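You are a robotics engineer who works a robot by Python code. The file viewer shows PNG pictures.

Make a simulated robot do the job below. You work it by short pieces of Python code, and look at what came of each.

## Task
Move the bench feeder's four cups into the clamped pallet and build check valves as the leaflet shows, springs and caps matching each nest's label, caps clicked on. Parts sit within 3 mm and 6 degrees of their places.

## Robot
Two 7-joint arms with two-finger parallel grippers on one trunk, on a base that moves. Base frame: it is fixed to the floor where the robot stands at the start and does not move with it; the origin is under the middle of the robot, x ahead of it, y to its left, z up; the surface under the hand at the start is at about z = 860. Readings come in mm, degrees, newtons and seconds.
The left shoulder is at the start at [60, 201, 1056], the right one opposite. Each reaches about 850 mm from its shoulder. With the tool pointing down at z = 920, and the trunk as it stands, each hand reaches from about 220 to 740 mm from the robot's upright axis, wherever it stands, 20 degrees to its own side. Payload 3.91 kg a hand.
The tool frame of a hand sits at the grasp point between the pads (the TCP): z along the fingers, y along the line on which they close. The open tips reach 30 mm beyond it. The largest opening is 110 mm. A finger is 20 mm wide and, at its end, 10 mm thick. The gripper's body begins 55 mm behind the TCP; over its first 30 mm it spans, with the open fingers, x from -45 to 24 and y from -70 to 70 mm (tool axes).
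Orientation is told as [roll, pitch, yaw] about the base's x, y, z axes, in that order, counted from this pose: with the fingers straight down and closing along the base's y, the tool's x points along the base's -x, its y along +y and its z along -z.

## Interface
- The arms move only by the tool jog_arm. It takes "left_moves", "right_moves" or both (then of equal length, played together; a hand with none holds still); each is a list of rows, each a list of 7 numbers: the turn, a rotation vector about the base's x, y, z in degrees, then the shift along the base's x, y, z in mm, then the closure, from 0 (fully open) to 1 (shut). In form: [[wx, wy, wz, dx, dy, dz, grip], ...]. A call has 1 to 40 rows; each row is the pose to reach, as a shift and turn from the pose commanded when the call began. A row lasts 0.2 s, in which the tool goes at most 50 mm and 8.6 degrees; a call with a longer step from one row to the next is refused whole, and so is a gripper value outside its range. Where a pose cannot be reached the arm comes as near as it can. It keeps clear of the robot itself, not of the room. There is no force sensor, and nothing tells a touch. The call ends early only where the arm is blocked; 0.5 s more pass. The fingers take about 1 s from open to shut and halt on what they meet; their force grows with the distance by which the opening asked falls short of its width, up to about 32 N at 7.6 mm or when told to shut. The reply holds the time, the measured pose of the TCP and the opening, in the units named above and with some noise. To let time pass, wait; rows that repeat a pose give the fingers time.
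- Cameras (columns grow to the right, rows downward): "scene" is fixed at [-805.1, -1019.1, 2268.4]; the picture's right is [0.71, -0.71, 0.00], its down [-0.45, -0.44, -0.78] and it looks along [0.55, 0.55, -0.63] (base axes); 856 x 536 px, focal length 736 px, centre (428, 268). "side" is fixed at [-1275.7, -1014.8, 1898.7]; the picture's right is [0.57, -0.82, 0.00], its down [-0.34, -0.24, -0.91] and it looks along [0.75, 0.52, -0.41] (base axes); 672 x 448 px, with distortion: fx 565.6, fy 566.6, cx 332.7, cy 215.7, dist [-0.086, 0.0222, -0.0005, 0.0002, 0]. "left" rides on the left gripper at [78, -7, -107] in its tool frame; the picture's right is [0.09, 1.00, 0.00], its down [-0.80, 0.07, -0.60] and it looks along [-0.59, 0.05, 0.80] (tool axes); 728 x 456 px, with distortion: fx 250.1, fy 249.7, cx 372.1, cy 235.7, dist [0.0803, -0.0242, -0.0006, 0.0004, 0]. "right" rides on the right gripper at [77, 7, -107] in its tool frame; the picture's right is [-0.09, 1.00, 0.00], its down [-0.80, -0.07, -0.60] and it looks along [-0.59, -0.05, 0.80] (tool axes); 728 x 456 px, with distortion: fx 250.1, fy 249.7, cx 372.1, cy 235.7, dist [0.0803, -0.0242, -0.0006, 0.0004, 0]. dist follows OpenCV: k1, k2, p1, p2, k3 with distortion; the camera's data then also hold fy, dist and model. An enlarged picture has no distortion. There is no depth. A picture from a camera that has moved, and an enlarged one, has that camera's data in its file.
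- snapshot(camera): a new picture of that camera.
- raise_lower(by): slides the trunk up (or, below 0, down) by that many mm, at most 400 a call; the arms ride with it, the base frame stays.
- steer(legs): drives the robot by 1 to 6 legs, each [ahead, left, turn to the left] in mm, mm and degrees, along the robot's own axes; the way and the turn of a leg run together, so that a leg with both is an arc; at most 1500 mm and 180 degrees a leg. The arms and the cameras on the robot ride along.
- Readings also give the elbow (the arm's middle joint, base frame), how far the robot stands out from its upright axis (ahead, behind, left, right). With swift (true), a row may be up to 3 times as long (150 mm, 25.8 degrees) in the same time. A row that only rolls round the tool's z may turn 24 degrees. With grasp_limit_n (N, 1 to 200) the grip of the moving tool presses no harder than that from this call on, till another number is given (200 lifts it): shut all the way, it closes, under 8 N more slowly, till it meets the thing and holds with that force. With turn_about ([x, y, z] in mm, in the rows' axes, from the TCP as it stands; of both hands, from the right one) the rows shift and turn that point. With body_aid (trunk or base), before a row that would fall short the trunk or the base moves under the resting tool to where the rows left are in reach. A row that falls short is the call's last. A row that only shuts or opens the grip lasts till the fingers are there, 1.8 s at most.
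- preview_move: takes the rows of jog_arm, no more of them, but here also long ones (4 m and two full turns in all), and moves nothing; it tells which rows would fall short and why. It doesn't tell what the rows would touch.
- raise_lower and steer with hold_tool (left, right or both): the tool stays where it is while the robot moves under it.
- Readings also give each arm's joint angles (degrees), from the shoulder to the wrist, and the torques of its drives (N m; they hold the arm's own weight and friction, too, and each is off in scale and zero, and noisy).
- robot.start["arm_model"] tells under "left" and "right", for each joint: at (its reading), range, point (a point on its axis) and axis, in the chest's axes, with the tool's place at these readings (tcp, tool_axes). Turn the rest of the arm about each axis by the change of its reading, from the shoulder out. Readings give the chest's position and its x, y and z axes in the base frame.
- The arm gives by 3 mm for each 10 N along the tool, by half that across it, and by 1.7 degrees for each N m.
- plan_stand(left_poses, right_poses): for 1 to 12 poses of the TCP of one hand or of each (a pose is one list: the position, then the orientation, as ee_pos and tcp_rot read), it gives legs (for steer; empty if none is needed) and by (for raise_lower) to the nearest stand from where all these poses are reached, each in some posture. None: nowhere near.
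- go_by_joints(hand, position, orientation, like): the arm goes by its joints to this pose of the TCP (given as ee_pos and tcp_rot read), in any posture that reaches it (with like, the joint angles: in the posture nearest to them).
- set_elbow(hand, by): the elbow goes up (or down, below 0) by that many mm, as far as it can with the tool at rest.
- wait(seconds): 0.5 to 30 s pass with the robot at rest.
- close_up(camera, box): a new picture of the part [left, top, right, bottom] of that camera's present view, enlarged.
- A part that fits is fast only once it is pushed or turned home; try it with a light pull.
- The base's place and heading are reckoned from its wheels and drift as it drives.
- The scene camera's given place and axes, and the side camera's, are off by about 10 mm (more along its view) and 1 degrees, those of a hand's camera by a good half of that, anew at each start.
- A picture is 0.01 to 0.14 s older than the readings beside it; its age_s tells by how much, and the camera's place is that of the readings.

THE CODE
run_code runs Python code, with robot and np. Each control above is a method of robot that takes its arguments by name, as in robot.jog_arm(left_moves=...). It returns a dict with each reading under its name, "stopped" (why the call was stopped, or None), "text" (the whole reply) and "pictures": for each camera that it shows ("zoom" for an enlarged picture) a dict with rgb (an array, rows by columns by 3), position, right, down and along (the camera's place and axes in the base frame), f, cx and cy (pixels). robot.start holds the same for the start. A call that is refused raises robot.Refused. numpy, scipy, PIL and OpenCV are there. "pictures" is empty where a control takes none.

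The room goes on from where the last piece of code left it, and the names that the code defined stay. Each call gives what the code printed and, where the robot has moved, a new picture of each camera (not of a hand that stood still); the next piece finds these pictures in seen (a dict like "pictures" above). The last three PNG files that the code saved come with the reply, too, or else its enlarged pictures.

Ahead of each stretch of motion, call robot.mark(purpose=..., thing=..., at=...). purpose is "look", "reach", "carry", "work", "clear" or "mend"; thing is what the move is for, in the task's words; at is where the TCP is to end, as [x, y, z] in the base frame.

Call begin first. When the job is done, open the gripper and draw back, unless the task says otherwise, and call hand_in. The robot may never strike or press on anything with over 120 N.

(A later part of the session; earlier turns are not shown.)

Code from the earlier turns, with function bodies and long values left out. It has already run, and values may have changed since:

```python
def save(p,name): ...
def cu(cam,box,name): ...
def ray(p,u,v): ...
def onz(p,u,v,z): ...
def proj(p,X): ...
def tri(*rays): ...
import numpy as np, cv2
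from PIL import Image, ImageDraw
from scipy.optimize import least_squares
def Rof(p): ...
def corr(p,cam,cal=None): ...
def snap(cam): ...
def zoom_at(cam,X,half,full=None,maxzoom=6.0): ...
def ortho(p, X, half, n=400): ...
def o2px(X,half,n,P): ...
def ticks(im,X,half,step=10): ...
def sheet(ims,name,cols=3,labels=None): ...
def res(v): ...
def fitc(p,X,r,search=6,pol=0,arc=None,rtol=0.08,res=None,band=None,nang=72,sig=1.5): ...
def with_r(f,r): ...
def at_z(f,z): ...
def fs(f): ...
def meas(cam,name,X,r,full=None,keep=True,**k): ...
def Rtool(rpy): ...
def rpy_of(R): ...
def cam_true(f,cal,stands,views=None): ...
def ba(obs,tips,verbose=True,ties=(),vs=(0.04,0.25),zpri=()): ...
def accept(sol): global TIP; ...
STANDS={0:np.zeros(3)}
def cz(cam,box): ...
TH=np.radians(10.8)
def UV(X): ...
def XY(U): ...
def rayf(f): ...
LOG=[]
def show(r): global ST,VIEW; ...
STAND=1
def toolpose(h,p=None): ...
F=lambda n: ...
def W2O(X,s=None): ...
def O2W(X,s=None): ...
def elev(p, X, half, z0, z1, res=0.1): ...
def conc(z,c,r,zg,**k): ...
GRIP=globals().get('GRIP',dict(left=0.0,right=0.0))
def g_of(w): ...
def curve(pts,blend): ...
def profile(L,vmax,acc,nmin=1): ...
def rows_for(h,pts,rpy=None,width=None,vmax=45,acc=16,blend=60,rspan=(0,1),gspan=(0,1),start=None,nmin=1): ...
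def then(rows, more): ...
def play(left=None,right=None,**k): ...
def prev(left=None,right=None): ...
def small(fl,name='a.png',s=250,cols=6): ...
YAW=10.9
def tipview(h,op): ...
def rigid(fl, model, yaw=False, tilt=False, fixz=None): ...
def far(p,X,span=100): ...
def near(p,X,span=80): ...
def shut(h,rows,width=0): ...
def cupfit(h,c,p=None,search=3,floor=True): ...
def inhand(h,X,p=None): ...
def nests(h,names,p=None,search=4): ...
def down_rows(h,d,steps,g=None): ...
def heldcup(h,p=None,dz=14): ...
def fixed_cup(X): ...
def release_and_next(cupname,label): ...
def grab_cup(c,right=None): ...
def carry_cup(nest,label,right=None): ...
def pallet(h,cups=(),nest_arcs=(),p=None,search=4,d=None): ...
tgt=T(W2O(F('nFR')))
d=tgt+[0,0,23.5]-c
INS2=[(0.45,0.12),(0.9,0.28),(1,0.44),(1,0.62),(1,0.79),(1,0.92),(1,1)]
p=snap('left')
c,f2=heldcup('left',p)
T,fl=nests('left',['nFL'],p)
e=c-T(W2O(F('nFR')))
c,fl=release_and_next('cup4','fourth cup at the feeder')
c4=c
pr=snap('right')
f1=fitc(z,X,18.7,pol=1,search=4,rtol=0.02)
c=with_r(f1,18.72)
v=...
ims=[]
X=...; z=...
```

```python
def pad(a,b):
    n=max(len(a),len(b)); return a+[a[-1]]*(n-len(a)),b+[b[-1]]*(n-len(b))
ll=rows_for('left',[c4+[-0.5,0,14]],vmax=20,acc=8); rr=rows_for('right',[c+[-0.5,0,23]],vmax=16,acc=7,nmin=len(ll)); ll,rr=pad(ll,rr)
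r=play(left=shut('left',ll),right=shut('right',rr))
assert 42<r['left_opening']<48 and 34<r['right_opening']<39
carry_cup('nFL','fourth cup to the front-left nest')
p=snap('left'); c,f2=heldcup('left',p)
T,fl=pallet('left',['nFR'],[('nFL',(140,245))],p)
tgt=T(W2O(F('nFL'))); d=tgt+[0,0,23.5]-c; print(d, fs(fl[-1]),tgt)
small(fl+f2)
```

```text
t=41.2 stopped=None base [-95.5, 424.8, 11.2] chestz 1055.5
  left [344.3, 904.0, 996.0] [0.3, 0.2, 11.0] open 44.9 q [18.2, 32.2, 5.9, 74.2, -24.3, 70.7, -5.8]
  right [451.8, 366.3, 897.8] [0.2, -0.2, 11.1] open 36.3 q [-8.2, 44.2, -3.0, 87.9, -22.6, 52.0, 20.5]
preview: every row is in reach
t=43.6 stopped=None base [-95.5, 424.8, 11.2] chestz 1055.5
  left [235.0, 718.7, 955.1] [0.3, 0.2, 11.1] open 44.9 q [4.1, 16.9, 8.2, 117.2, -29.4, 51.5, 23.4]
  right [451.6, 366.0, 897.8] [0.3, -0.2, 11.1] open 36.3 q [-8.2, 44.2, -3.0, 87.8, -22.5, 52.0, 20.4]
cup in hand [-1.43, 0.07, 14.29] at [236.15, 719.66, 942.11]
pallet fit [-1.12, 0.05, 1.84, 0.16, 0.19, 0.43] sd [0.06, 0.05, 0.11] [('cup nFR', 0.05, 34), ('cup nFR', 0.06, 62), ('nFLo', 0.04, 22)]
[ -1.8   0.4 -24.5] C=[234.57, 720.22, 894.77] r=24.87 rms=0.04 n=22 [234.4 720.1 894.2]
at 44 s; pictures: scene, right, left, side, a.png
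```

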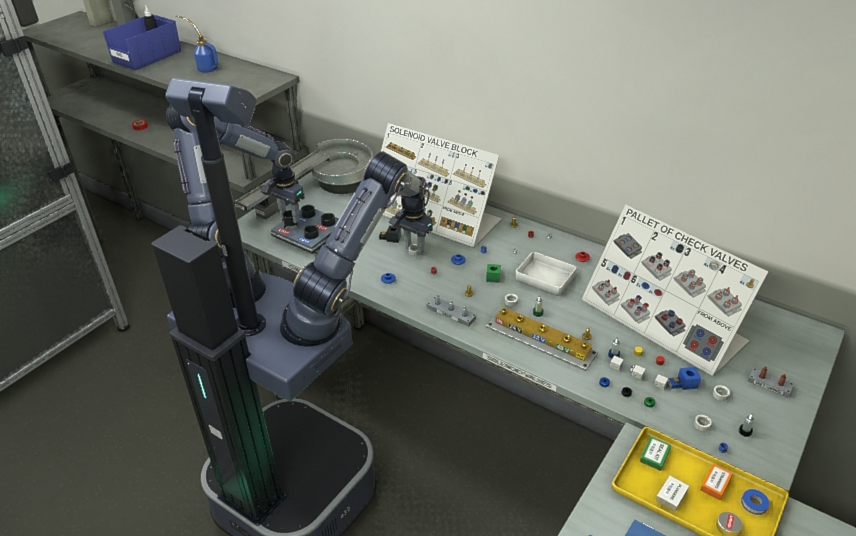

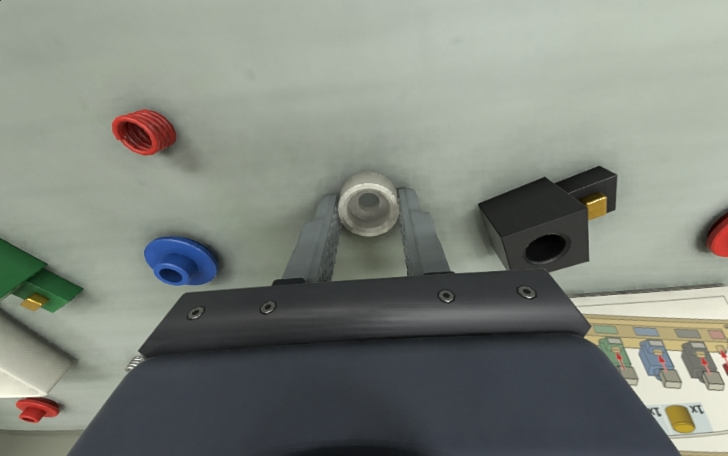

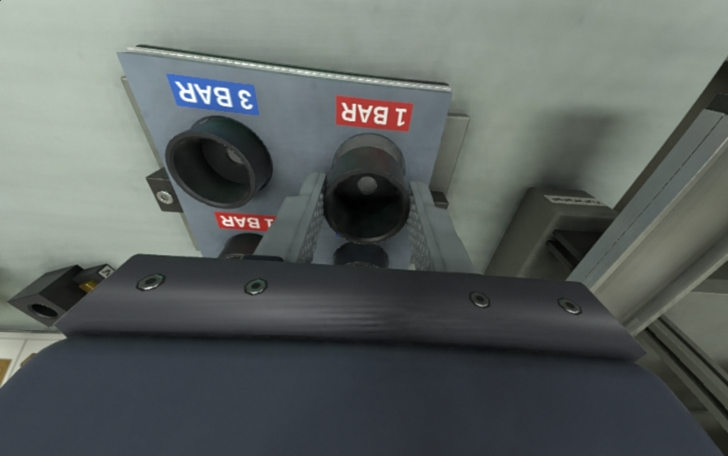

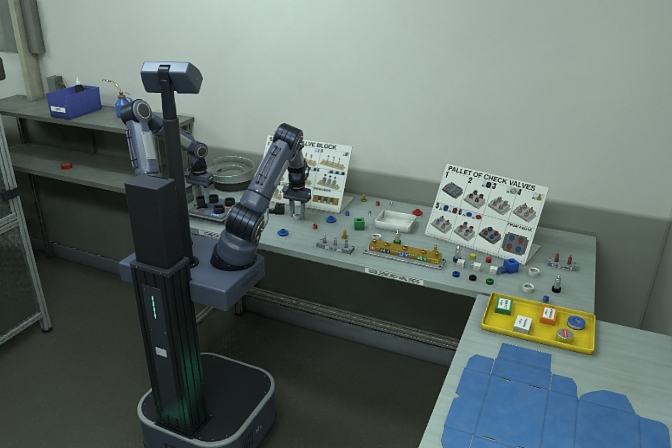

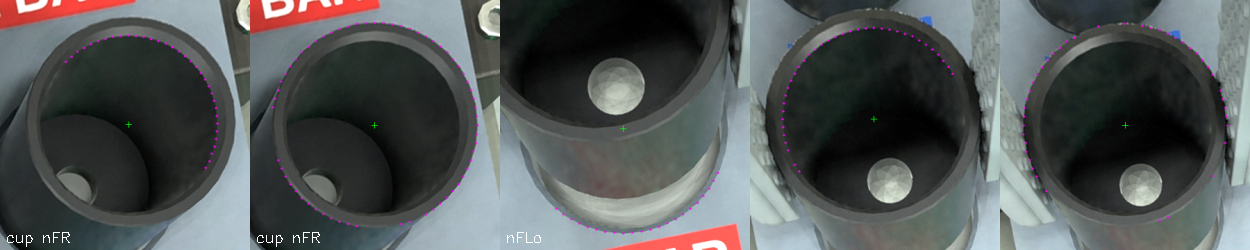

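```python
d=np.array([-1.7,0.5,-24.7])
r=play(left=down_rows('left',d,INS2))
p=snap('left'); c,f2=heldcup('left',p)
T,fl=pallet('left',['nFR'],[],p); e=c-T(W2O(F('nFL'))); print('cup - nest',e)
src9=r'''
def seatfit(h,c,p=None,search=3,tilt=False):
    p=p or snap(h); c=np.array(c,float); z=zoom_at(h,c,27,p)
    f1=fitc(z,c-[0,0,1.7],13.6,pol=-1,search=search,rtol=0.02,arc=far(p,c,115)); c1=with_r(f1,13.6)+[0,0,1.7]
    c1=at_z(f1,c[2]-1.7)[0]+[0,0,1.7]
    f2=fitc(z,c1,18.72,pol=1,search=1.0,rtol=0.015,band=0.5)
    fl=[f1,f2]; m=[(c-[0,0,1.7],13.61),(c,18.72)]
    if tilt:
        f3=fitc(z,c1-[0,0,11.3],6.92,pol=0,search=1.2,rtol=0.02,arc=far(p,c,90)); fl.append(f3); m.append((c-[0,0,11.3],6.92))
    T,v,sd=rigid(fl,m,tilt=tilt); c=T(c)
    print('seat',np.round(c,2).tolist(),'in tool',np.round(inhand(h,c,p),2).tolist(),'tilt',np.round(v[3:5],1).tolist(),[(round(f['rms'],2),f['n']) for f in fl])
    return c,fl,T
'''
exec(src9)
pr=snap('right'); t,Rt=toolpose('right',pr); s,fl,_=seatfit('right',t-[0,0,23],pr,tilt=True); small(fl)
```

```text
t=45.2 stopped=None base [-95.5, 424.8, 11.2] chestz 1055.5
  left [233.8, 719.1, 932.0] [0.2, 0.2, 11.0] open 44.9 q [4.5, 19.9, 6.8, 118.8, -31.7, 46.9, 24.9]
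  right [451.7, 365.8, 897.8] [0.3, -0.2, 11.1] open 36.3 q [-8.2, 44.2, -3.0, 87.8, -22.5, 52.0, 20.4]
cup in hand [-1.61, 0.14, 14.62] at [236.47, 719.75, 915.85]
pallet fit [0.64, -0.63, -0.25, -0.11, 0.02, -0.0] sd [0.14, 0.11, 0.18] [('cup nFR', 0.04, 34), ('cup nFR', 0.06, 57)]
cup - nest [-0.1  0.4 24.1]
seat [453.67, 366.16, 876.57] in tool [0.23, -0.11, 22.74] tilt [-0.1, 0.3] [(0.03, 32), (0.03, 53), (0.03, 31)]
at 45 s; pictures: scene, left, side, a.png
```

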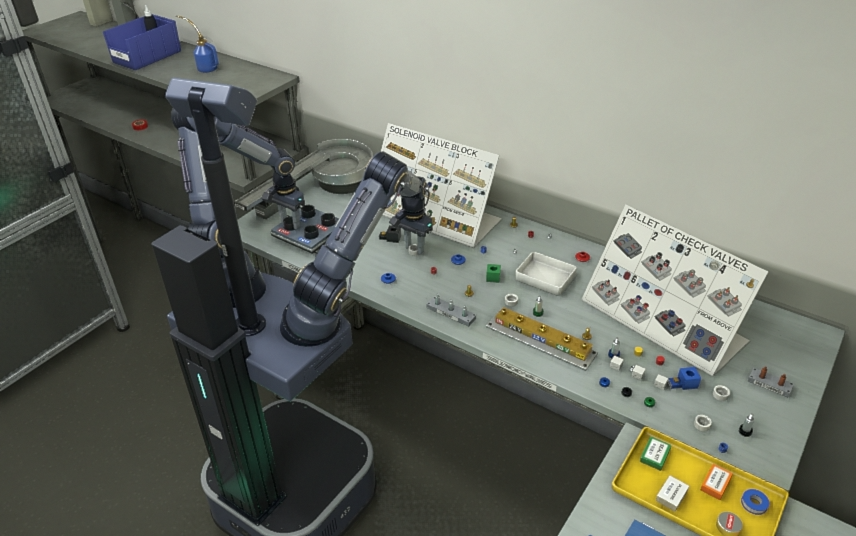

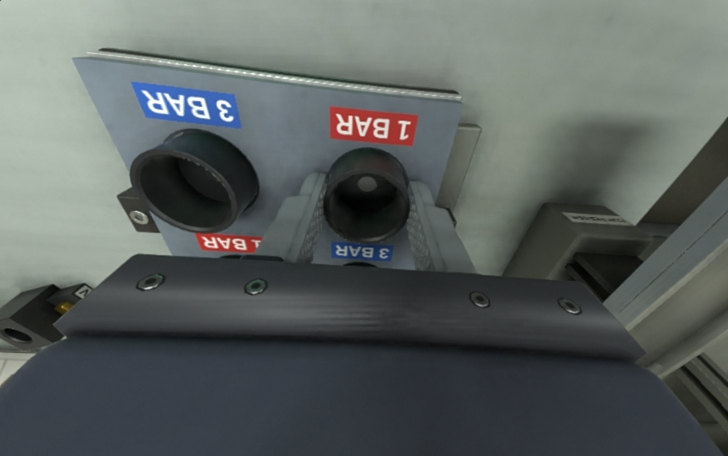

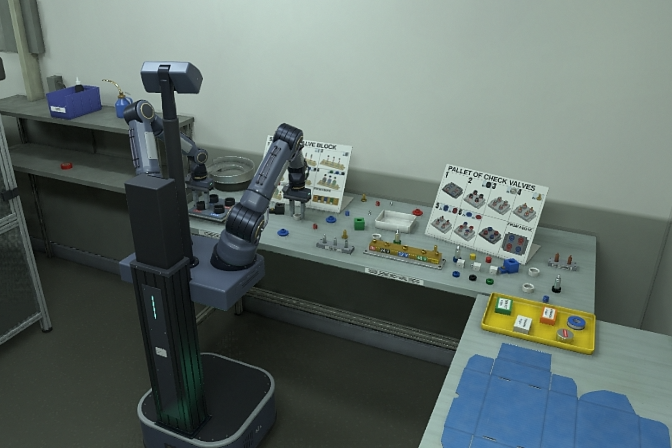

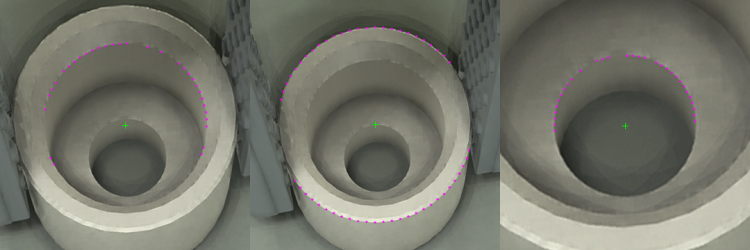

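```python
PARK=XY([360,765,1060])
robot.mark(purpose='clear',thing='fourth cup in its nest',at=PARK.tolist())
play(left=[[0,0,0,0,0,0,g_of(66)]])
t,_=toolpose('left'); ll=rows_for('left',[[t[0],t[1],PARK[2]],PARK],rpy=[0,0,YAW],blend=70,width=62,gspan=(0.6,1))
def CUP(n): return W2O(F(n))+[0,0,24.3]
t,_=toolpose('right'); H=CUP('nBR')+[-1,-0.5,0.9+14+38.7]
rr=rows_for('right',[[t[0],t[1],H[2]+25],H+[0,0,25],H],rpy=[0,0,YAW],blend=[60,25])
prev(left=ll,right=rr)
robot.mark(purpose='carry',thing='first seat to the back-right cup',at=(H-[0,0,22]).tolist())
play(left=ll,right=rr)
p=snap('right'); t,Rt=toolpose('right',p); s,f2,_=seatfit('right',t-[0,0,23],p,tilt=True)
T,fl=pallet('right',['nBL'],[],p); print('target by neighbour',T(CUP('nBR')))
small(fl+f2)
save(zoom_at('right',T(CUP('nBR'))+[0,0,10],35,p),'b.png')
```

```text
t=46.0 stopped=None base [-95.5, 424.8, 11.2] chestz 1055.5
  left [232.3, 720.7, 929.3] [0.2, 0.2, 11.0] open 65.9 q [4.6, 19.9, 6.8, 118.9, -31.7, 46.8, 24.8]
  right [451.7, 365.8, 897.8] [0.3, -0.2, 11.1] open 36.3 q [-8.2, 44.2, -3.0, 87.8, -22.5, 52.1, 20.4]
preview: every row is in reach
t=49.5 stopped=None base [-95.5, 424.8, 11.2] chestz 1054.8
  left [209.9, 817.9, 1059.6] [0.1, -0.2, 10.9] open 62.2 q [11.5, 3.6, 3.7, 104.5, -21.5, 70.0, -0.9]
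  right [331.4, 647.7, 968.2] [-0.2, 0.1, 10.7] open 36.3 q [-40.7, 57.7, 1.7, 68.4, -17.4, 68.6, 50.6]
seat [334.17, 648.53, 945.43] in tool [-0.11, -0.25, 23.34] tilt [-0.3, 0.4] [(0.04, 41), (0.11, 51), (0.03, 25)]
pallet fit [2.04, 0.0, -0.49, -0.03, 0.02, 0.0] sd [0.11, 0.14, 0.23] [('cup nBL', 0.04, 34), ('cup nBL', 0.05, 57)]
target by neighbour [337.4 649.9 916. ]
at 50 s; pictures: scene, right, left, side, a.png, b.png
```

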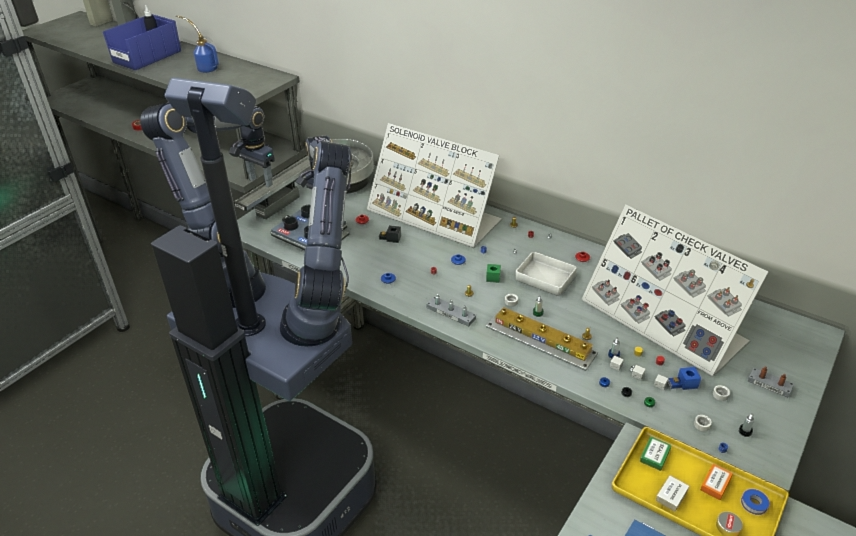

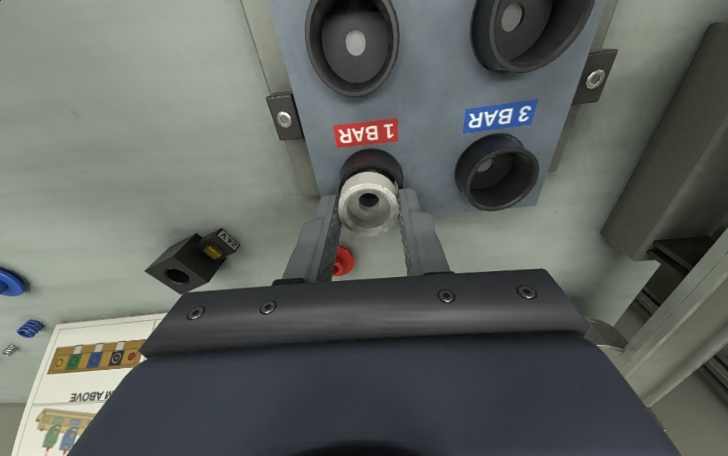

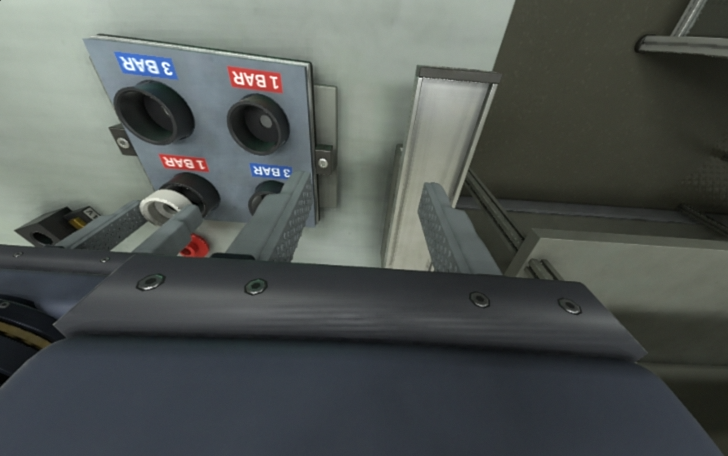

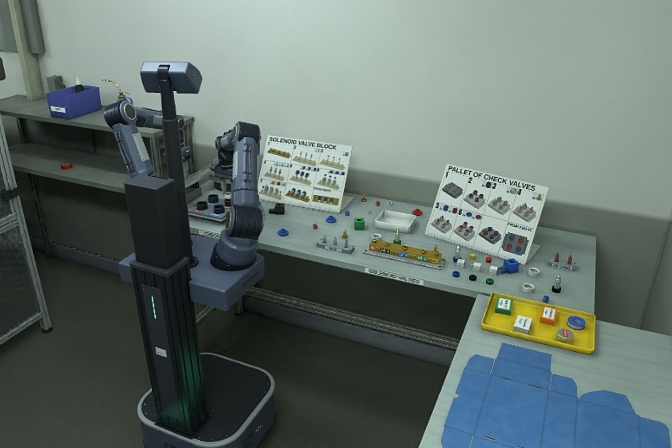

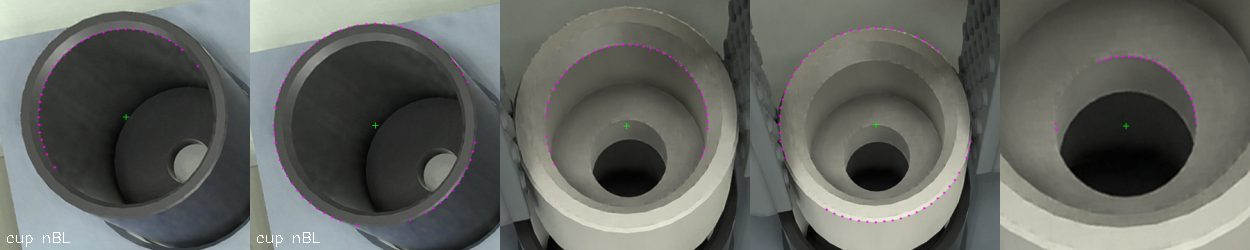

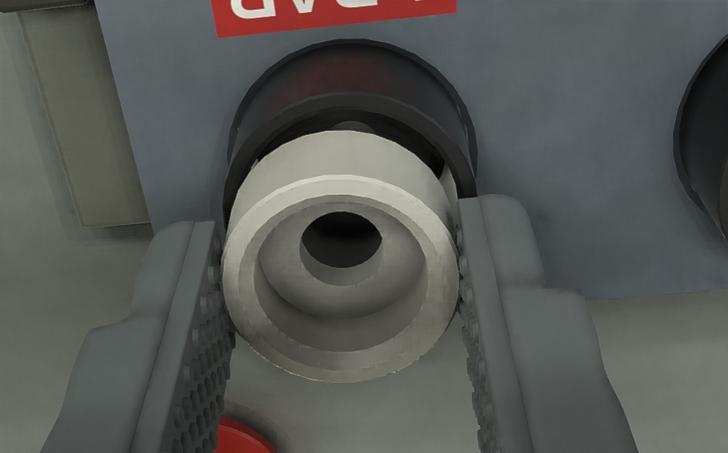

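```python
src10=r'''
def seatfit(h,c,p=None,search=3,tilt=False,quiet=False):
    p=p or snap(h); c=np.array(c,float); z=zoom_at(h,c,27,p)
    f1=fitc(z,c-[0,0,1.6],13.6,pol=-1,search=search,rtol=0.02,arc=far(p,c,115))
    c1=at_z(f1,c[2]-1.6)[0]+[0,0,1.6]
    f2=fitc(z,c1,18.72,pol=1,search=0.7,rtol=0.015,band=0.4,arc=far(p,c,100))
    f4=fitc(z,c1+[0,0,0.6],15.82,pol=0,search=0.5,rtol=0.015,band=0.35,arc=near(p,c,110))
    fl=[f1,f2,f4]; m=[(c-[0,0,1.6],13.61),(c,18.72),(c+[0,0,0.6],15.82)]
    if tilt:
        f3=fitc(z,c1-[0,0,11.3],6.92,pol=0,search=1.2,rtol=0.02,arc=far(p,c,90)); fl.append(f3); m.append((c-[0,0,11.3],6.92))
    T,v,sd=rigid(fl,m,tilt=tilt); c=T(c)
    if not quiet: print('seat',np.round(c,2).tolist(),'in tool',np.round(inhand(h,c,p),2).tolist(),'tilt',np.round(v[3:5],1).tolist(),[(round(f['rms'],2),f['n']) for f in fl])
    return c,fl,T
def rimfit(h,X,p,span=65):
    z=zoom_at(h,X,30,p)
    f1=fitc(z,X+[0,0,0.9],22.88,pol=0,search=0.9,rtol=0.0,band=0.4,arc=near(p,X,span)); f1['name']='rim out'
    f2=fitc(z,X+[0,0,0.9],20.3,pol=0,search=0.9,rtol=0.0,band=0.4,arc=near(p,X,span-15)); f2['name']='rim in'
    print('rim',fs(f1),fs(f2)); return f1['C']-[0,0,0.9],[f1,f2]
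'''
exec(src10)
s,f2,_=seatfit('right',t-[0,0,23],p,tilt=True)
T,fl=pallet('right',['nBL','nFR'],[],p); X=T(CUP('nBR')); print(X)
X2,f3=rimfit('right',X,p); print('d',X2-s)
small(fl+f2+f3,cols=5)
```

```text
seat [334.32, 648.61, 945.06] in tool [-0.27, -0.2, 23.72] tilt [-0.5, 0.0] [(0.03, 39), (0.06, 33), (0.03, 29), (0.03, 26)]
pallet fit [1.51, -1.97, -0.28, 1.78, -0.11, 0.59] sd [0.05, 0.05, 0.11] [('cup nBL', 0.05, 35), ('cup nBL', 0.05, 59), ('cup nFR', 0.09, 14), ('cup nFR', 0.17, 24)]
[337.2 648.4 915.2]
rim C=[337.19, 649.74, 916.06] r=22.88 rms=0.12 n=16 C=[337.17, 649.38, 916.06] r=20.30 rms=0.12 n=16
d [  2.9   1.1 -29.9]
at 50 s; pictures: a.png
```

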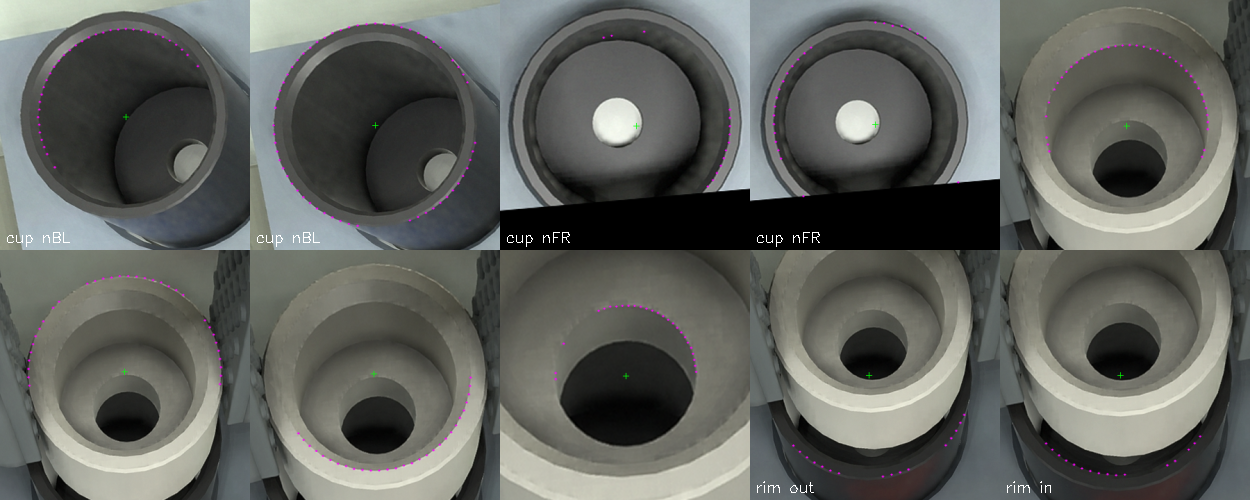

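```python
T,fl=pallet('right',['nBL'],[],p); X=T(CUP('nBR')); print(X)
X2,f3=rimfit('right',X,p); print('d',X2-s)
z=zoom_at('right',X+[0,0,10],35,p)
def overlay(z,circles,gain=1.8):
    im=np.clip(np.asarray(z['rgb'])*gain,0,255).astype(np.uint8); a=np.radians(np.arange(0,360,8))
    for C,rad,col in circles:
        for u,v_ in proj(z,np.array(C)+np.c_[rad*np.cos(a),rad*np.sin(a),0*a])-.5: cv2.circle(im,(int(round(u*16)),int(round(v_*16))),14,col,-1,cv2.LINE_AA,4)
    return im
Image.fromarray(overlay(z,[(X2+[0,0,.9],22.88,(255,0,255)),(X2+[0,0,.9],20.3,(255,255,0)),(s-[0,0,15.6],18.7,(0,255,0)),(s,18.72,(0,200,255))])).save('a.png')
```

```text
pallet fit [2.05, 0.01, -0.51, -0.03, 0.02, -0.0] sd [0.11, 0.14, 0.23] [('cup nBL', 0.04, 34), ('cup nBL', 0.05, 58)]
[337.4 649.9 916. ]
rim C=[336.46, 650.0, 916.86] r=22.88 rms=0.04 n=18 C=[337.18, 650.18, 916.86] r=20.30 rms=0.12 n=18
d [  2.1   1.4 -29.1]
at 50 s; pictures: a.png
```

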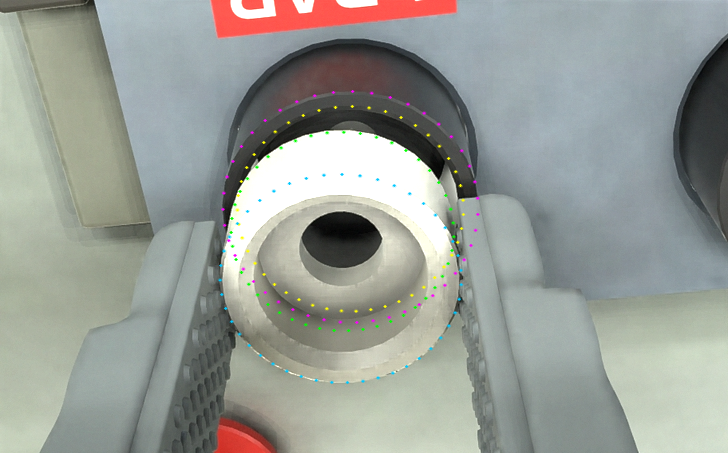

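```python
d=np.array([2.2,1.4,-20.7])
INS3=[(0.45,0.13),(0.9,0.30),(1,0.46),(1,0.62),(1,0.77),(1,0.90),(1,1)]
r=play(right=down_rows('right',d,INS3))
p=snap('right'); t,Rt=toolpose('right',p); s,f2,_=seatfit('right',t-[0,0,23.5],p,tilt=True)
T,fl=pallet('right',['nBL'],[],p); X=T(CUP('nBR')); X2,f3=rimfit('right',X,p,span=60); print('seat-cup',s-X,s-X2,r['right_joint torques'],LOG[-2]['right_joint torques'])
save(zoom_at('right',X+[0,0,5],35,p),'a.png')
```

```text
t=51.1 stopped=None base [-95.5, 424.8, 11.2] chestz 1054.6
  left [209.8, 817.8, 1059.7] [0.1, -0.3, 10.9] open 62.2 q [11.4, 3.6, 3.7, 104.5, -21.5, 70.1, -0.9]
  right [334.6, 649.6, 949.5] [-0.1, 0.0, 10.6] open 36.3 q [-39.4, 59.4, 2.6, 68.9, -18.9, 66.4, 51.3]
seat [336.08, 650.38, 926.68] in tool [-0.16, -0.16, 23.51] tilt [-0.2, -0.1] [(0.04, 33), (0.08, 38), (0.04, 29), (0.03, 27)]
pallet fit [0.84, 0.67, 0.37, 0.06, -0.01, -0.0] sd [0.12, 0.15, 0.22] [('cup nBL', 0.04, 33), ('cup nBL', 0.05, 57)]
rim C=[335.33, 650.66, 917.61] r=22.88 rms=0.03 n=18 C=[335.96, 650.71, 917.61] r=20.30 rms=0.08 n=17
seat-cup [-0.1 -0.2 10. ] [ 0.8 -0.3 10. ] [-4.49, -16.34, 0.92, -4.11, 0.07, -0.03, -0.02] [-4.07, -17.76, 0.99, -6.17, -0.03, -0.11, -0.11]
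at 51 s; pictures: scene, right, side, a.png
```

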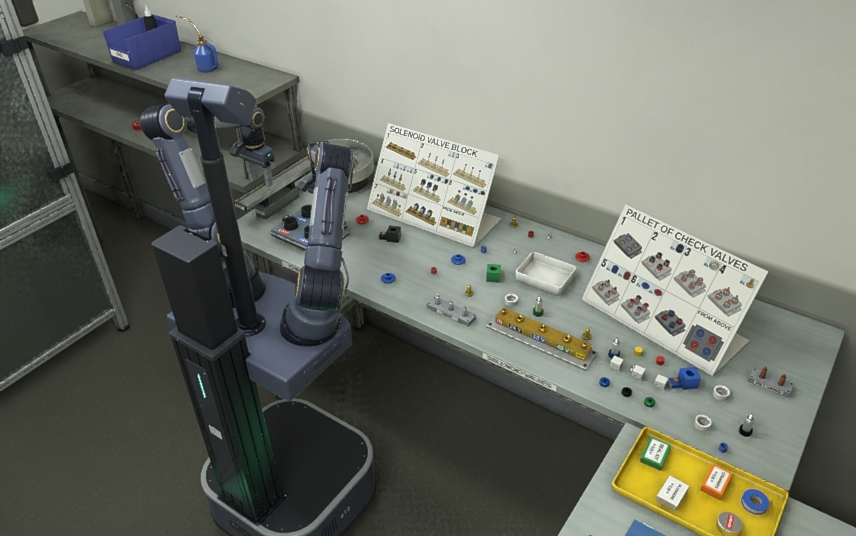

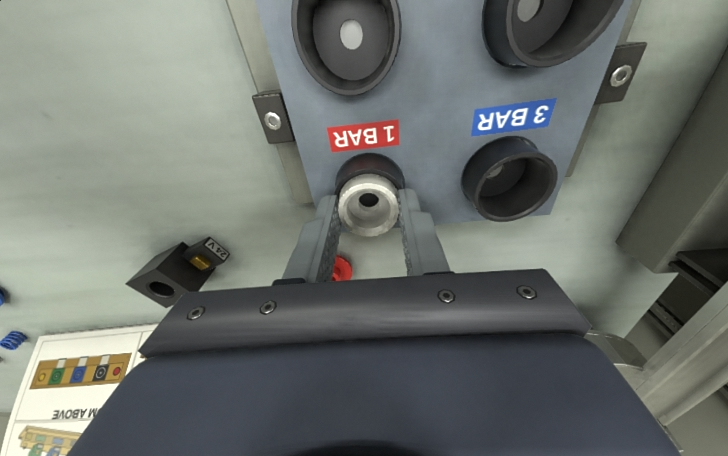

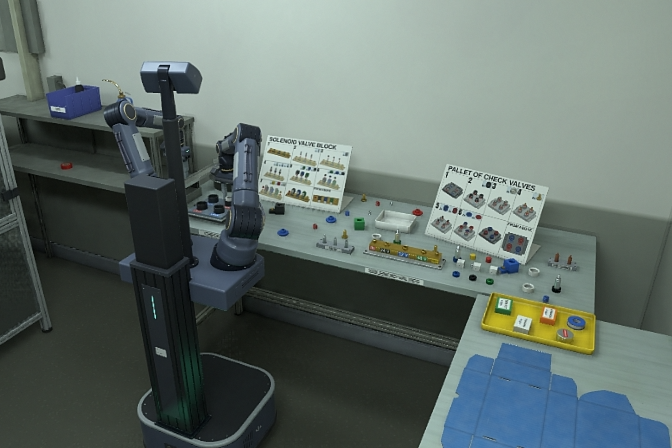

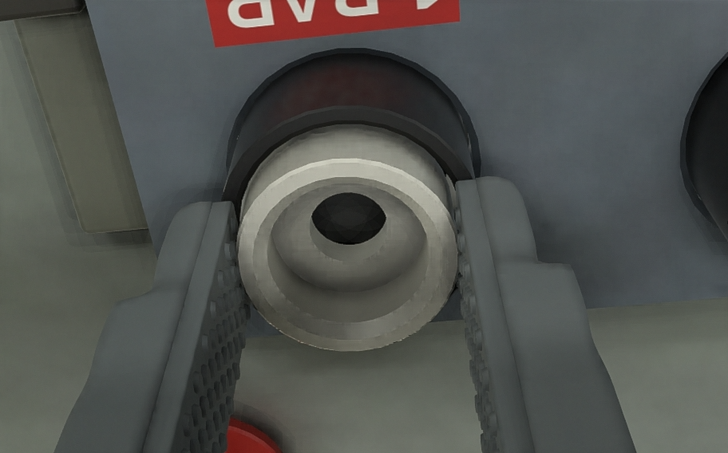

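```python
robot.mark(purpose='clear',thing='first seat in its cup',at=t.tolist())
r=play(right=[[0,0,0,0,0,0,g_of(60)]])
p=snap('right'); cf,m=cupfit('right',X,p); T,v,sd=rigid(cf,m); X=T(m[0][0]); print('cup',X,'in tool',inhand('right',X,p))
z=zoom_at('right',X-[0,0,5],32,p)
Image.fromarray(overlay(z,[(X+[0,0,.9],22.88,(255,0,255)),(X-[0,0,12.3],18.72,(0,200,255)),(X-[0,0,13.9],13.6,(0,255,0))],1.2)).save('a.png')
```

```text
t=52.1 stopped=None base [-95.5, 424.8, 11.2] chestz 1054.5
  left [209.9, 817.9, 1059.6] [0.1, -0.2, 10.9] open 62.2 q [11.4, 3.6, 3.7, 104.5, -21.5, 70.1, -0.9]
  right [333.6, 649.1, 947.2] [-0.2, 0.0, 10.6] open 60.3 q [-39.5, 59.6, 2.6, 69.0, -18.9, 66.2, 51.3]
cup [337.4 650.8 919.5] in tool [-2.7 -0.7 29. ]
at 52 s; pictures: scene, right, side, a.png
```

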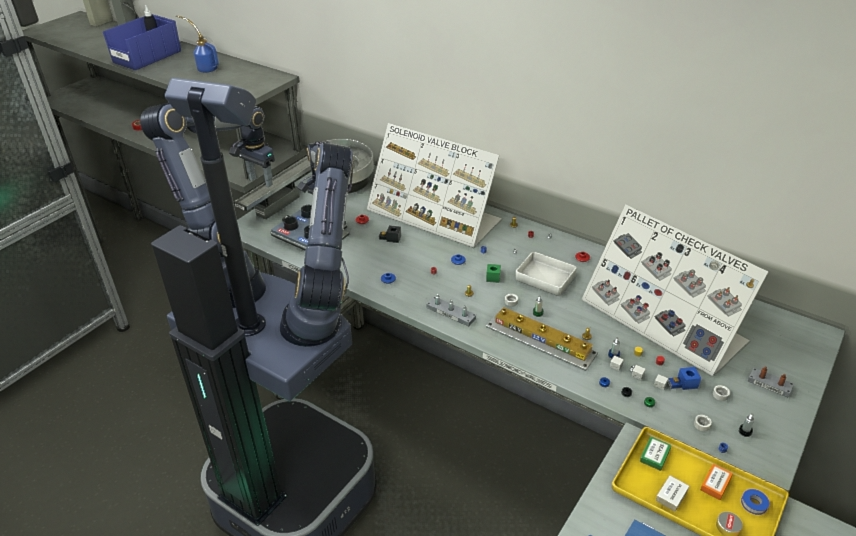

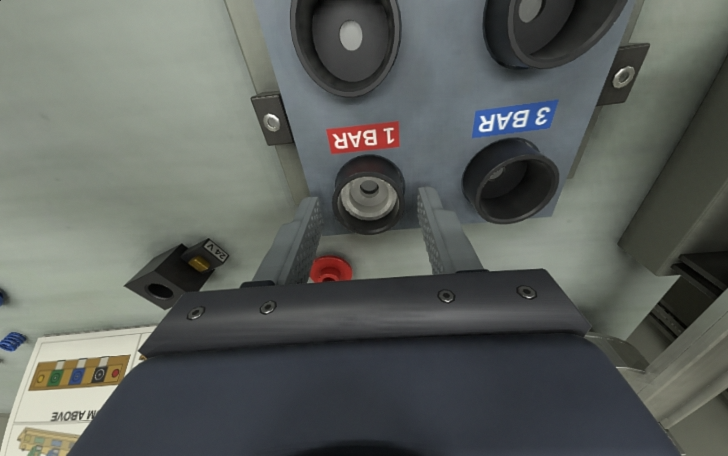

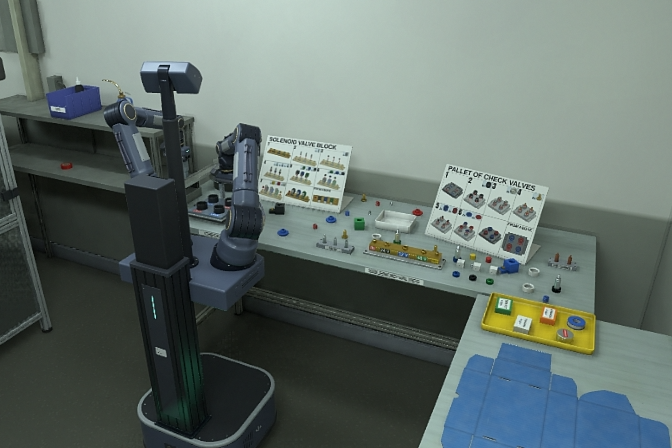

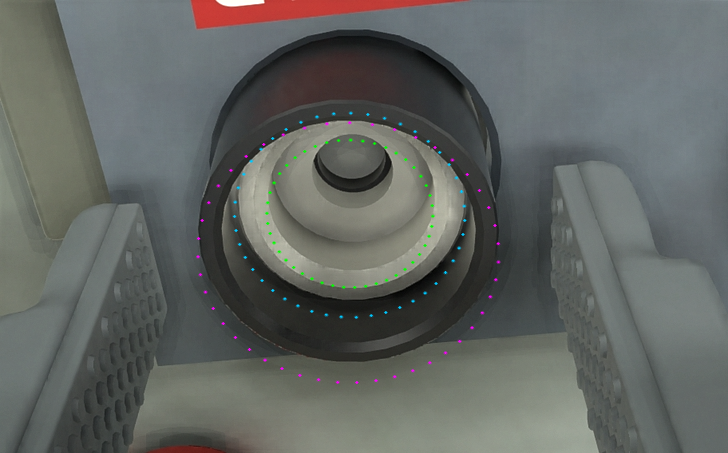

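```python
src11=r'''
def cupfit(h,c,p=None,search=3,floor=True):
    p=p or snap(h); c=np.array(c,float)
    z=zoom_at(h,c-[0,0,4],32,p)
    f0=fitc(z,c+[0,0,0.9],22.88,pol=-1,search=search,rtol=0.015,arc=far(p,c,115)); c1=f0['C']-[0,0,0.9]; k=f0['r']/22.88
    f2=fitc(z,c1+[0,0,0.9],22.88*k,pol=0,search=0.4,rtol=0.005,band=0.35)
    c1=f2['C']-[0,0,0.9]; k=f2['r']/22.88
    f1=fitc(z,c1,19.3*k,pol=0,search=0.3,rtol=0.005,band=0.3,arc=far(p,c,100))
    return [f1,f2],[(c,19.3),(c+[0,0,0.9],22.88)]
def cuppos(h,c,p=None,search=4):
    p=p or snap(h); fl,m=cupfit(h,c,p,search); T,v,sd=rigid(fl,m); return T(m[0][0]),fl
def seatdepth(h,X,p):
    z=zoom_at(h,X-[0,0,8],30,p); c=X-[0,0,12.3]
    f1=fitc(z,c-[0,0,1.6],13.6,pol=-1,search=2.5,rtol=0.015,arc=far(p,c,80)); f1['name']='bore'
    c1=f1['C']+[0,0,1.6]
    f2=fitc(z,c1,18.72,pol=1,search=1,rtol=0.015,band=0.5,arc=far(p,c,75)); f2['name']='seat'
    o=f1['o']; a=(f1['C']-o)[:2]; k=((X-o)[:2]@a)/(a@a); C=o+(f1['C']-o)*k
    print('seat top below cup ref: %.1f (side offset %.1f)'%(X[2]-C[2]-1.6,np.linalg.norm((C-X)[:2])),'r',round(f1['r']*k,2)); return [f1,f2]
'''
exec(src11)
X,fl=cuppos('right',CUP('nBR'),p); print('cup',X,'in tool',inhand('right',X,p),[fs(f) for f in fl])
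f2=seatdepth('right',X,p); small(fl+f2)
```

```text
cup [334.8 650.6 917.4] in tool [-0.2 -0.4 31.1] ['C=[335.36, 650.59, 916.43] r=19.58 rms=0.04 n=27', 'C=[335.29, 650.6, 917.33] r=22.94 rms=0.09 n=64']
seat top below cup ref: 11.7 (side offset 0.2) r 13.66
at 52 s; pictures: a.png
```

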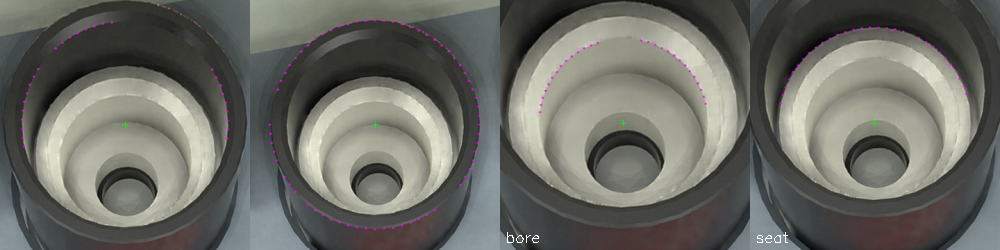

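```python
def uvmap(cam,u0,u1,v0,v1,z,res=0.5,tiles=1):
    full=snap(cam); U=np.arange(u1,u0,-res); V=np.arange(v1,v0,-res); out=np.zeros((len(U),len(V),3),np.uint8); step=int(200/res)
    for i in range(0,len(U),step):
        for j in range(0,len(V),step):
            uu,vv=np.meshgrid(U[i:i+step],V[j:j+step],indexing='ij'); P=XY(np.array([uu.ravel(),vv.ravel(),np.full(uu.size,z)])).T
            p=zoom_at(cam,P.mean(0),125,full); uv=proj(p,P).reshape(*uu.shape,2).astype(np.float32)
            out[i:i+step,j:j+step]=cv2.remap(np.asarray(p['rgb']).astype(np.uint8),uv[...,0]-.5,uv[...,1]-.5,cv2.INTER_LINEAR)
    for v in range(int(np.ceil(v0/50))*50,int(v1),50):
        x=int((v1-v)/res); cv2.line(out,(x,0),(x,6),(255,255,0)); cv2.putText(out,str(v),(x-14,18),0,0.36,(255,255,0),1)
    for u in range(int(np.ceil(u0/50))*50,int(u1),50):
        y=int((u1-u)/res); cv2.line(out,(0,y),(6,y),(0,255,255)); cv2.putText(out,str(u),(8,y+4),0,0.36,(0,255,255),1)
    return out
Image.fromarray(uvmap('scene',200,920,-930,270,859,0.8)).save('a.png')
sc=snap('scene'); sd_=snap('side')
a=cz('scene',[570,185,790,395]); b=cz('side',[410,150,570,280]); save(a,'b.png'); save(b,'c.png')
```

```text
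at 52 s; pictures: a.png, b.png, c.png
```

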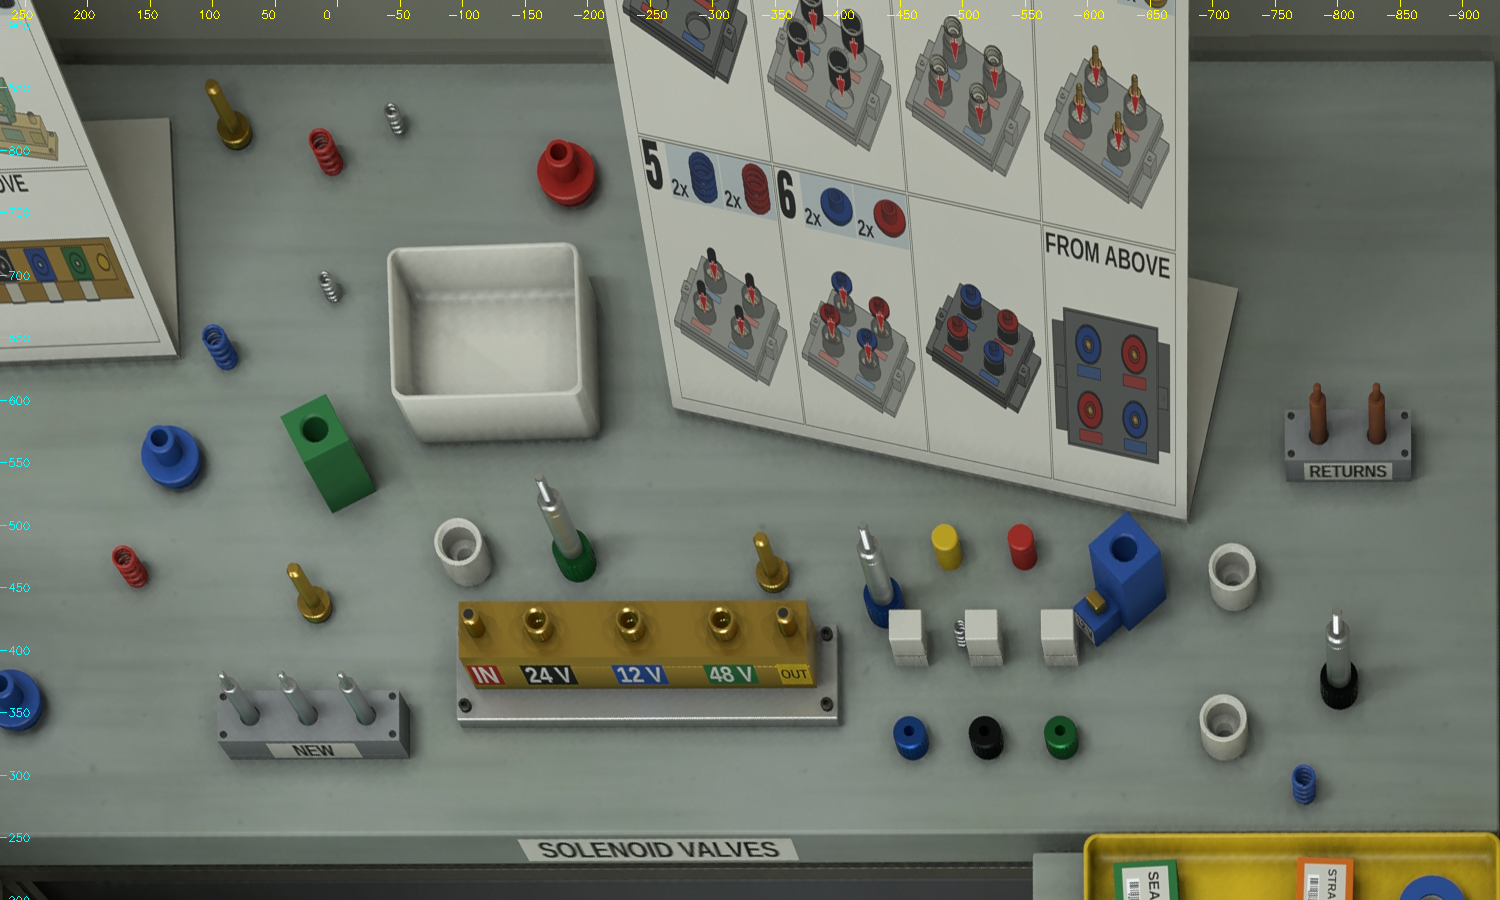

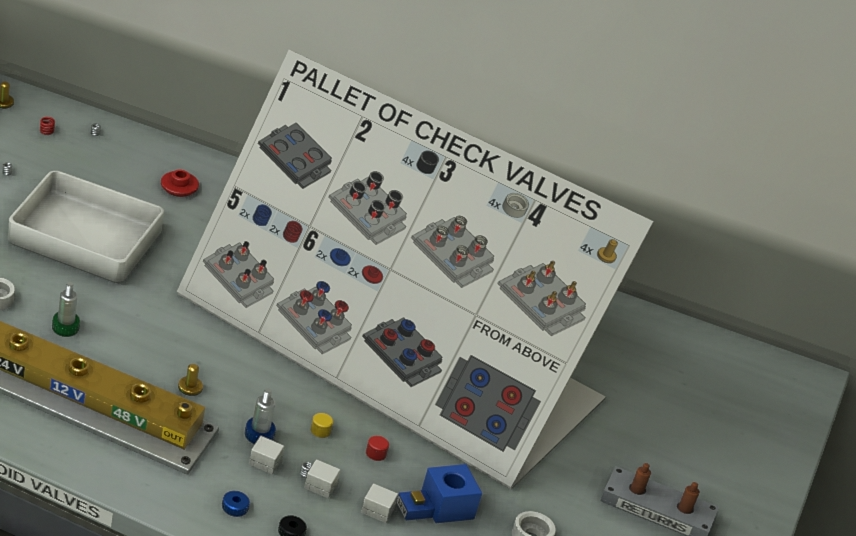

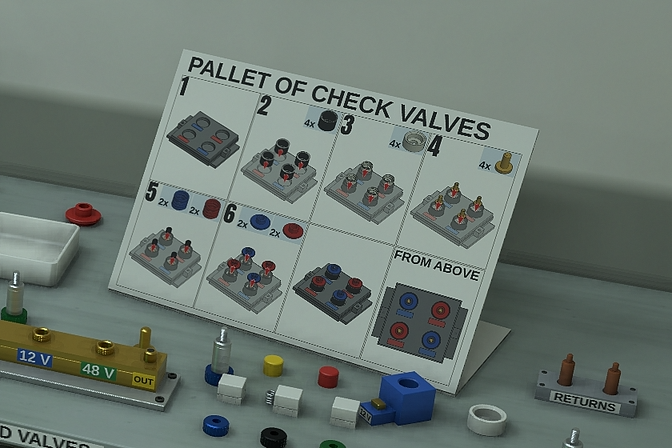

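```python
def delay(h,rows,n): return [[0,0,0,0,0,0,GRIP[h]]]*n+rows
def base_now():
    c=np.array(ST['robot x, y, heading'],float); return c
def base_world():
    b=base_now(); X=O2W([b[0],b[1],0]); return UV(X)[:2], b[2]+STANDS[STAND][2]-np.degrees(TH)
def leg_to(u,v,hd=0):
    (u0,v0),h0=base_world(); a=np.radians(h0); d=np.array([u-u0,v-v0]); d=np.array([[np.cos(a),np.sin(a)],[-np.sin(a),np.cos(a)]])@d
    th=np.radians(hd-h0)
    if abs(th)>1e-4:
        V=np.array([[np.sin(th),-(1-np.cos(th))],[1-np.cos(th),np.sin(th)]])/th; d=np.linalg.solve(V,d)
    return [float(d[0]),float(d[1]),float(hd-h0)]
def at_stand(U,ub,vb):
    # odometry point that the hand has to take now so that it is at bench point U once the base is at (ub, vb), heading square
    b=base_now(); a=np.radians(b[2]); d=np.array([U[0]-ub,U[1]-vb]); return np.array([b[0]+d[0]*np.cos(a)-d[1]*np.sin(a),b[1]+d[0]*np.sin(a)+d[1]*np.cos(a),U[2]])
print(base_world())
UB,VB=-10,-85
Cu=UV(F('seatC')); Bu=UV(F('seatB'))
t,_=toolpose('right'); PR=at_stand([Cu[0],Cu[1],1000],UB,VB)
rr=rows_for('right',[[t[0],t[1],1015],PR],rpy=[0,0,YAW-25],blend=50,width=58,rspan=(0.15,1))
PL=at_stand([Bu[0],Bu[1],1000],UB,VB)
ll=rows_for('left',[PL],rpy=[0,0,YAW],width=58); ll=delay('left',ll,len(rr)-len(ll)-2)
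prev(left=ll,right=rr)
robot.mark(purpose='reach',thing='second and third seats',at=(F('seatC')+[0,0,23]).tolist())
play(left=ll,right=rr)
lg=leg_to(UB,VB); print(lg)
r=robot.steer(legs=[lg]); show(r)
```

```text
(array([-15.8, 431.8]), np.float64(0.2547115194236582))
preview: every row is in reach
t=57.6 stopped=None base [-95.5, 424.8, 11.2] chestz 1056.6
  left [378.6, 498.5, 1000.1] [0.2, 0.2, 10.7] open 57.9 q [-22.2, 45.1, 15.3, 80.3, -29.2, 70.4, 47.5]
  right [477.9, -105.4, 999.8] [0.2, 0.0, -13.7] open 58.5 q [35.7, 41.9, -14.5, 42.0, -4.2, 82.5, -20.7]
[4.638322270102444, -516.7891284313679, -0.2547115194236582]
t=60.9 stopped=None base [5.0, -83.0, 10.9] chestz 1057.0
  left [481.2, -14.4, 999.9] [0.2, 0.1, 10.4] open 57.9 q [-22.2, 45.1, 15.3, 80.4, -29.2, 70.3, 47.5]
  right [577.7, -620.0, 999.5] [0.0, 0.2, -14.0] open 58.5 q [35.8, 42.0, -14.5, 41.9, -4.2, 82.6, -20.7]
at 61 s; pictures: scene, right, left, side
```

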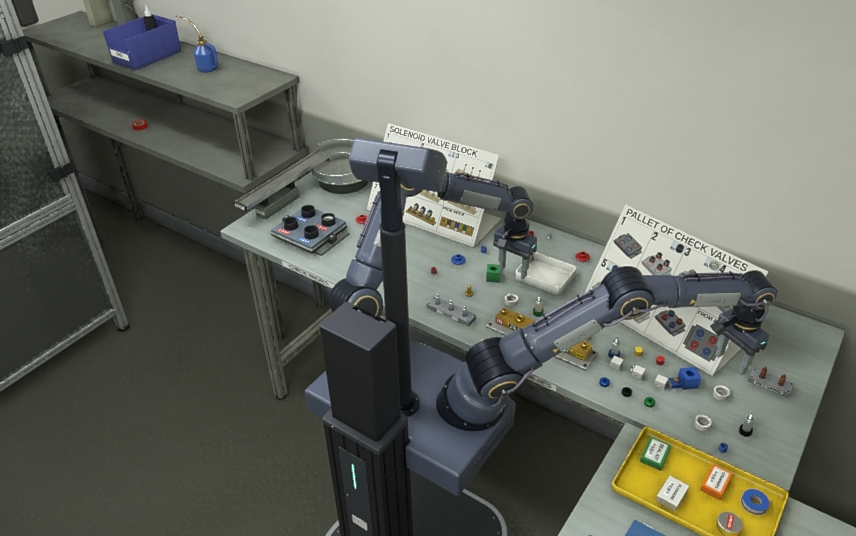

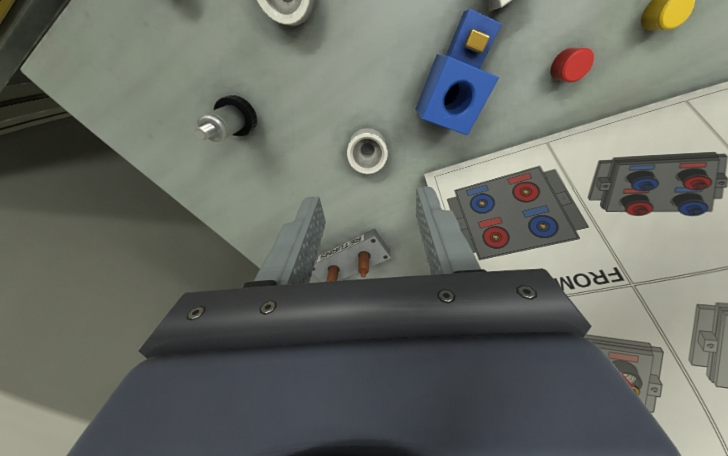

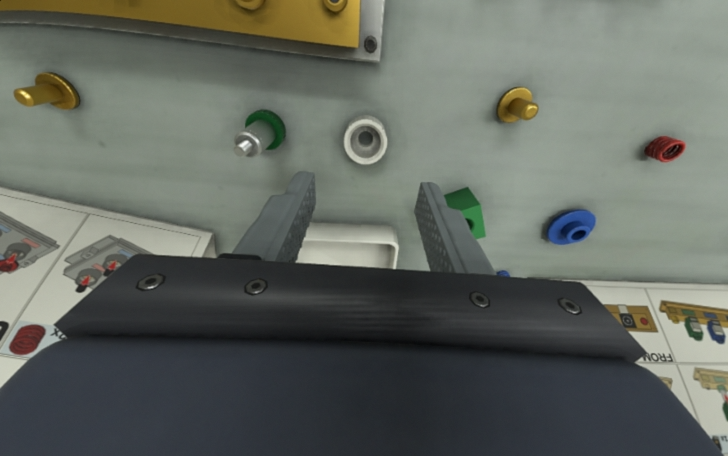

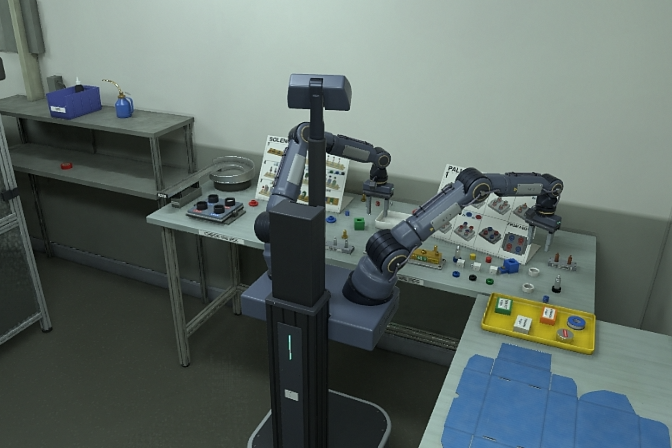

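```python
def new_stand():
    global STAND
    STANDS[STAND+1]=STANDS[STAND].copy(); STAND+=1
def set_stand(pairs):
    # pairs: (odometry point, world point)
    s0=STANDS[STAND].copy()
    def res(s):
        STANDS[STAND]=s; return np.r_[np.concatenate([(O2W(a)-b)[:2] for a,b in pairs]),(s[2]-s0[2])/0.4]
    o=least_squares(res,s0); STANDS[STAND]=o.x; print('stand',STAND,np.round(o.x,2).tolist(),'res',np.round(o.fun,1).tolist(),'base uv',base_world())
new_stand()
pl=snap('left'); pr=snap('right')
sB,f1,_=seatfit('left',W2O(F('seatB')),pl,search=9); sC,f2,_=seatfit('right',W2O(F('seatC')),pr,search=9)
sB,f1,_=seatfit('left',sB,pl); sC,f2,_=seatfit('right',sC,pr)
set_stand([(sB,F('seatB')),(sC,F('seatC'))])
small(f1+f2)
ims=[]
for uv in [(517,106),(55,92)]:
    X=onz(pl,*uv,sB[2]-12); z=zoom_at('left',X+[0,0,10],25,pl); ims.append(np.asarray(z['rgb']).astype(np.uint8))
sheet(ims,'b.png',2)
```

```text
seat [481.26, -16.24, 874.33] in tool [-0.52, -2.2, 124.11] tilt [-0.0, 0.0] [(0.03, 44), (0.04, 41), (0.04, 40)]
seat [579.05, -621.91, 874.54] in tool [0.51, -2.86, 124.47] tilt [0.0, 0.0] [(0.04, 47), (0.04, 40), (0.04, 41)]
seat [481.24, -16.25, 874.39] in tool [-0.5, -2.2, 124.05] tilt [-0.0, 0.0] [(0.04, 46), (0.04, 41), (0.03, 41)]
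seat [579.05, -621.91, 874.56] in tool [0.51, -2.85, 124.44] tilt [0.0, 0.0] [(0.03, 47), (0.05, 41), (0.04, 41)]
stand 2 [1.29, 2.58, -0.22] res [-0.1, 0.5, 0.1, -0.5, -0.2] base uv (array([-10.5, -78.7]), np.float64(-0.12252042334613122))
at 61 s; pictures: a.png, b.png
```

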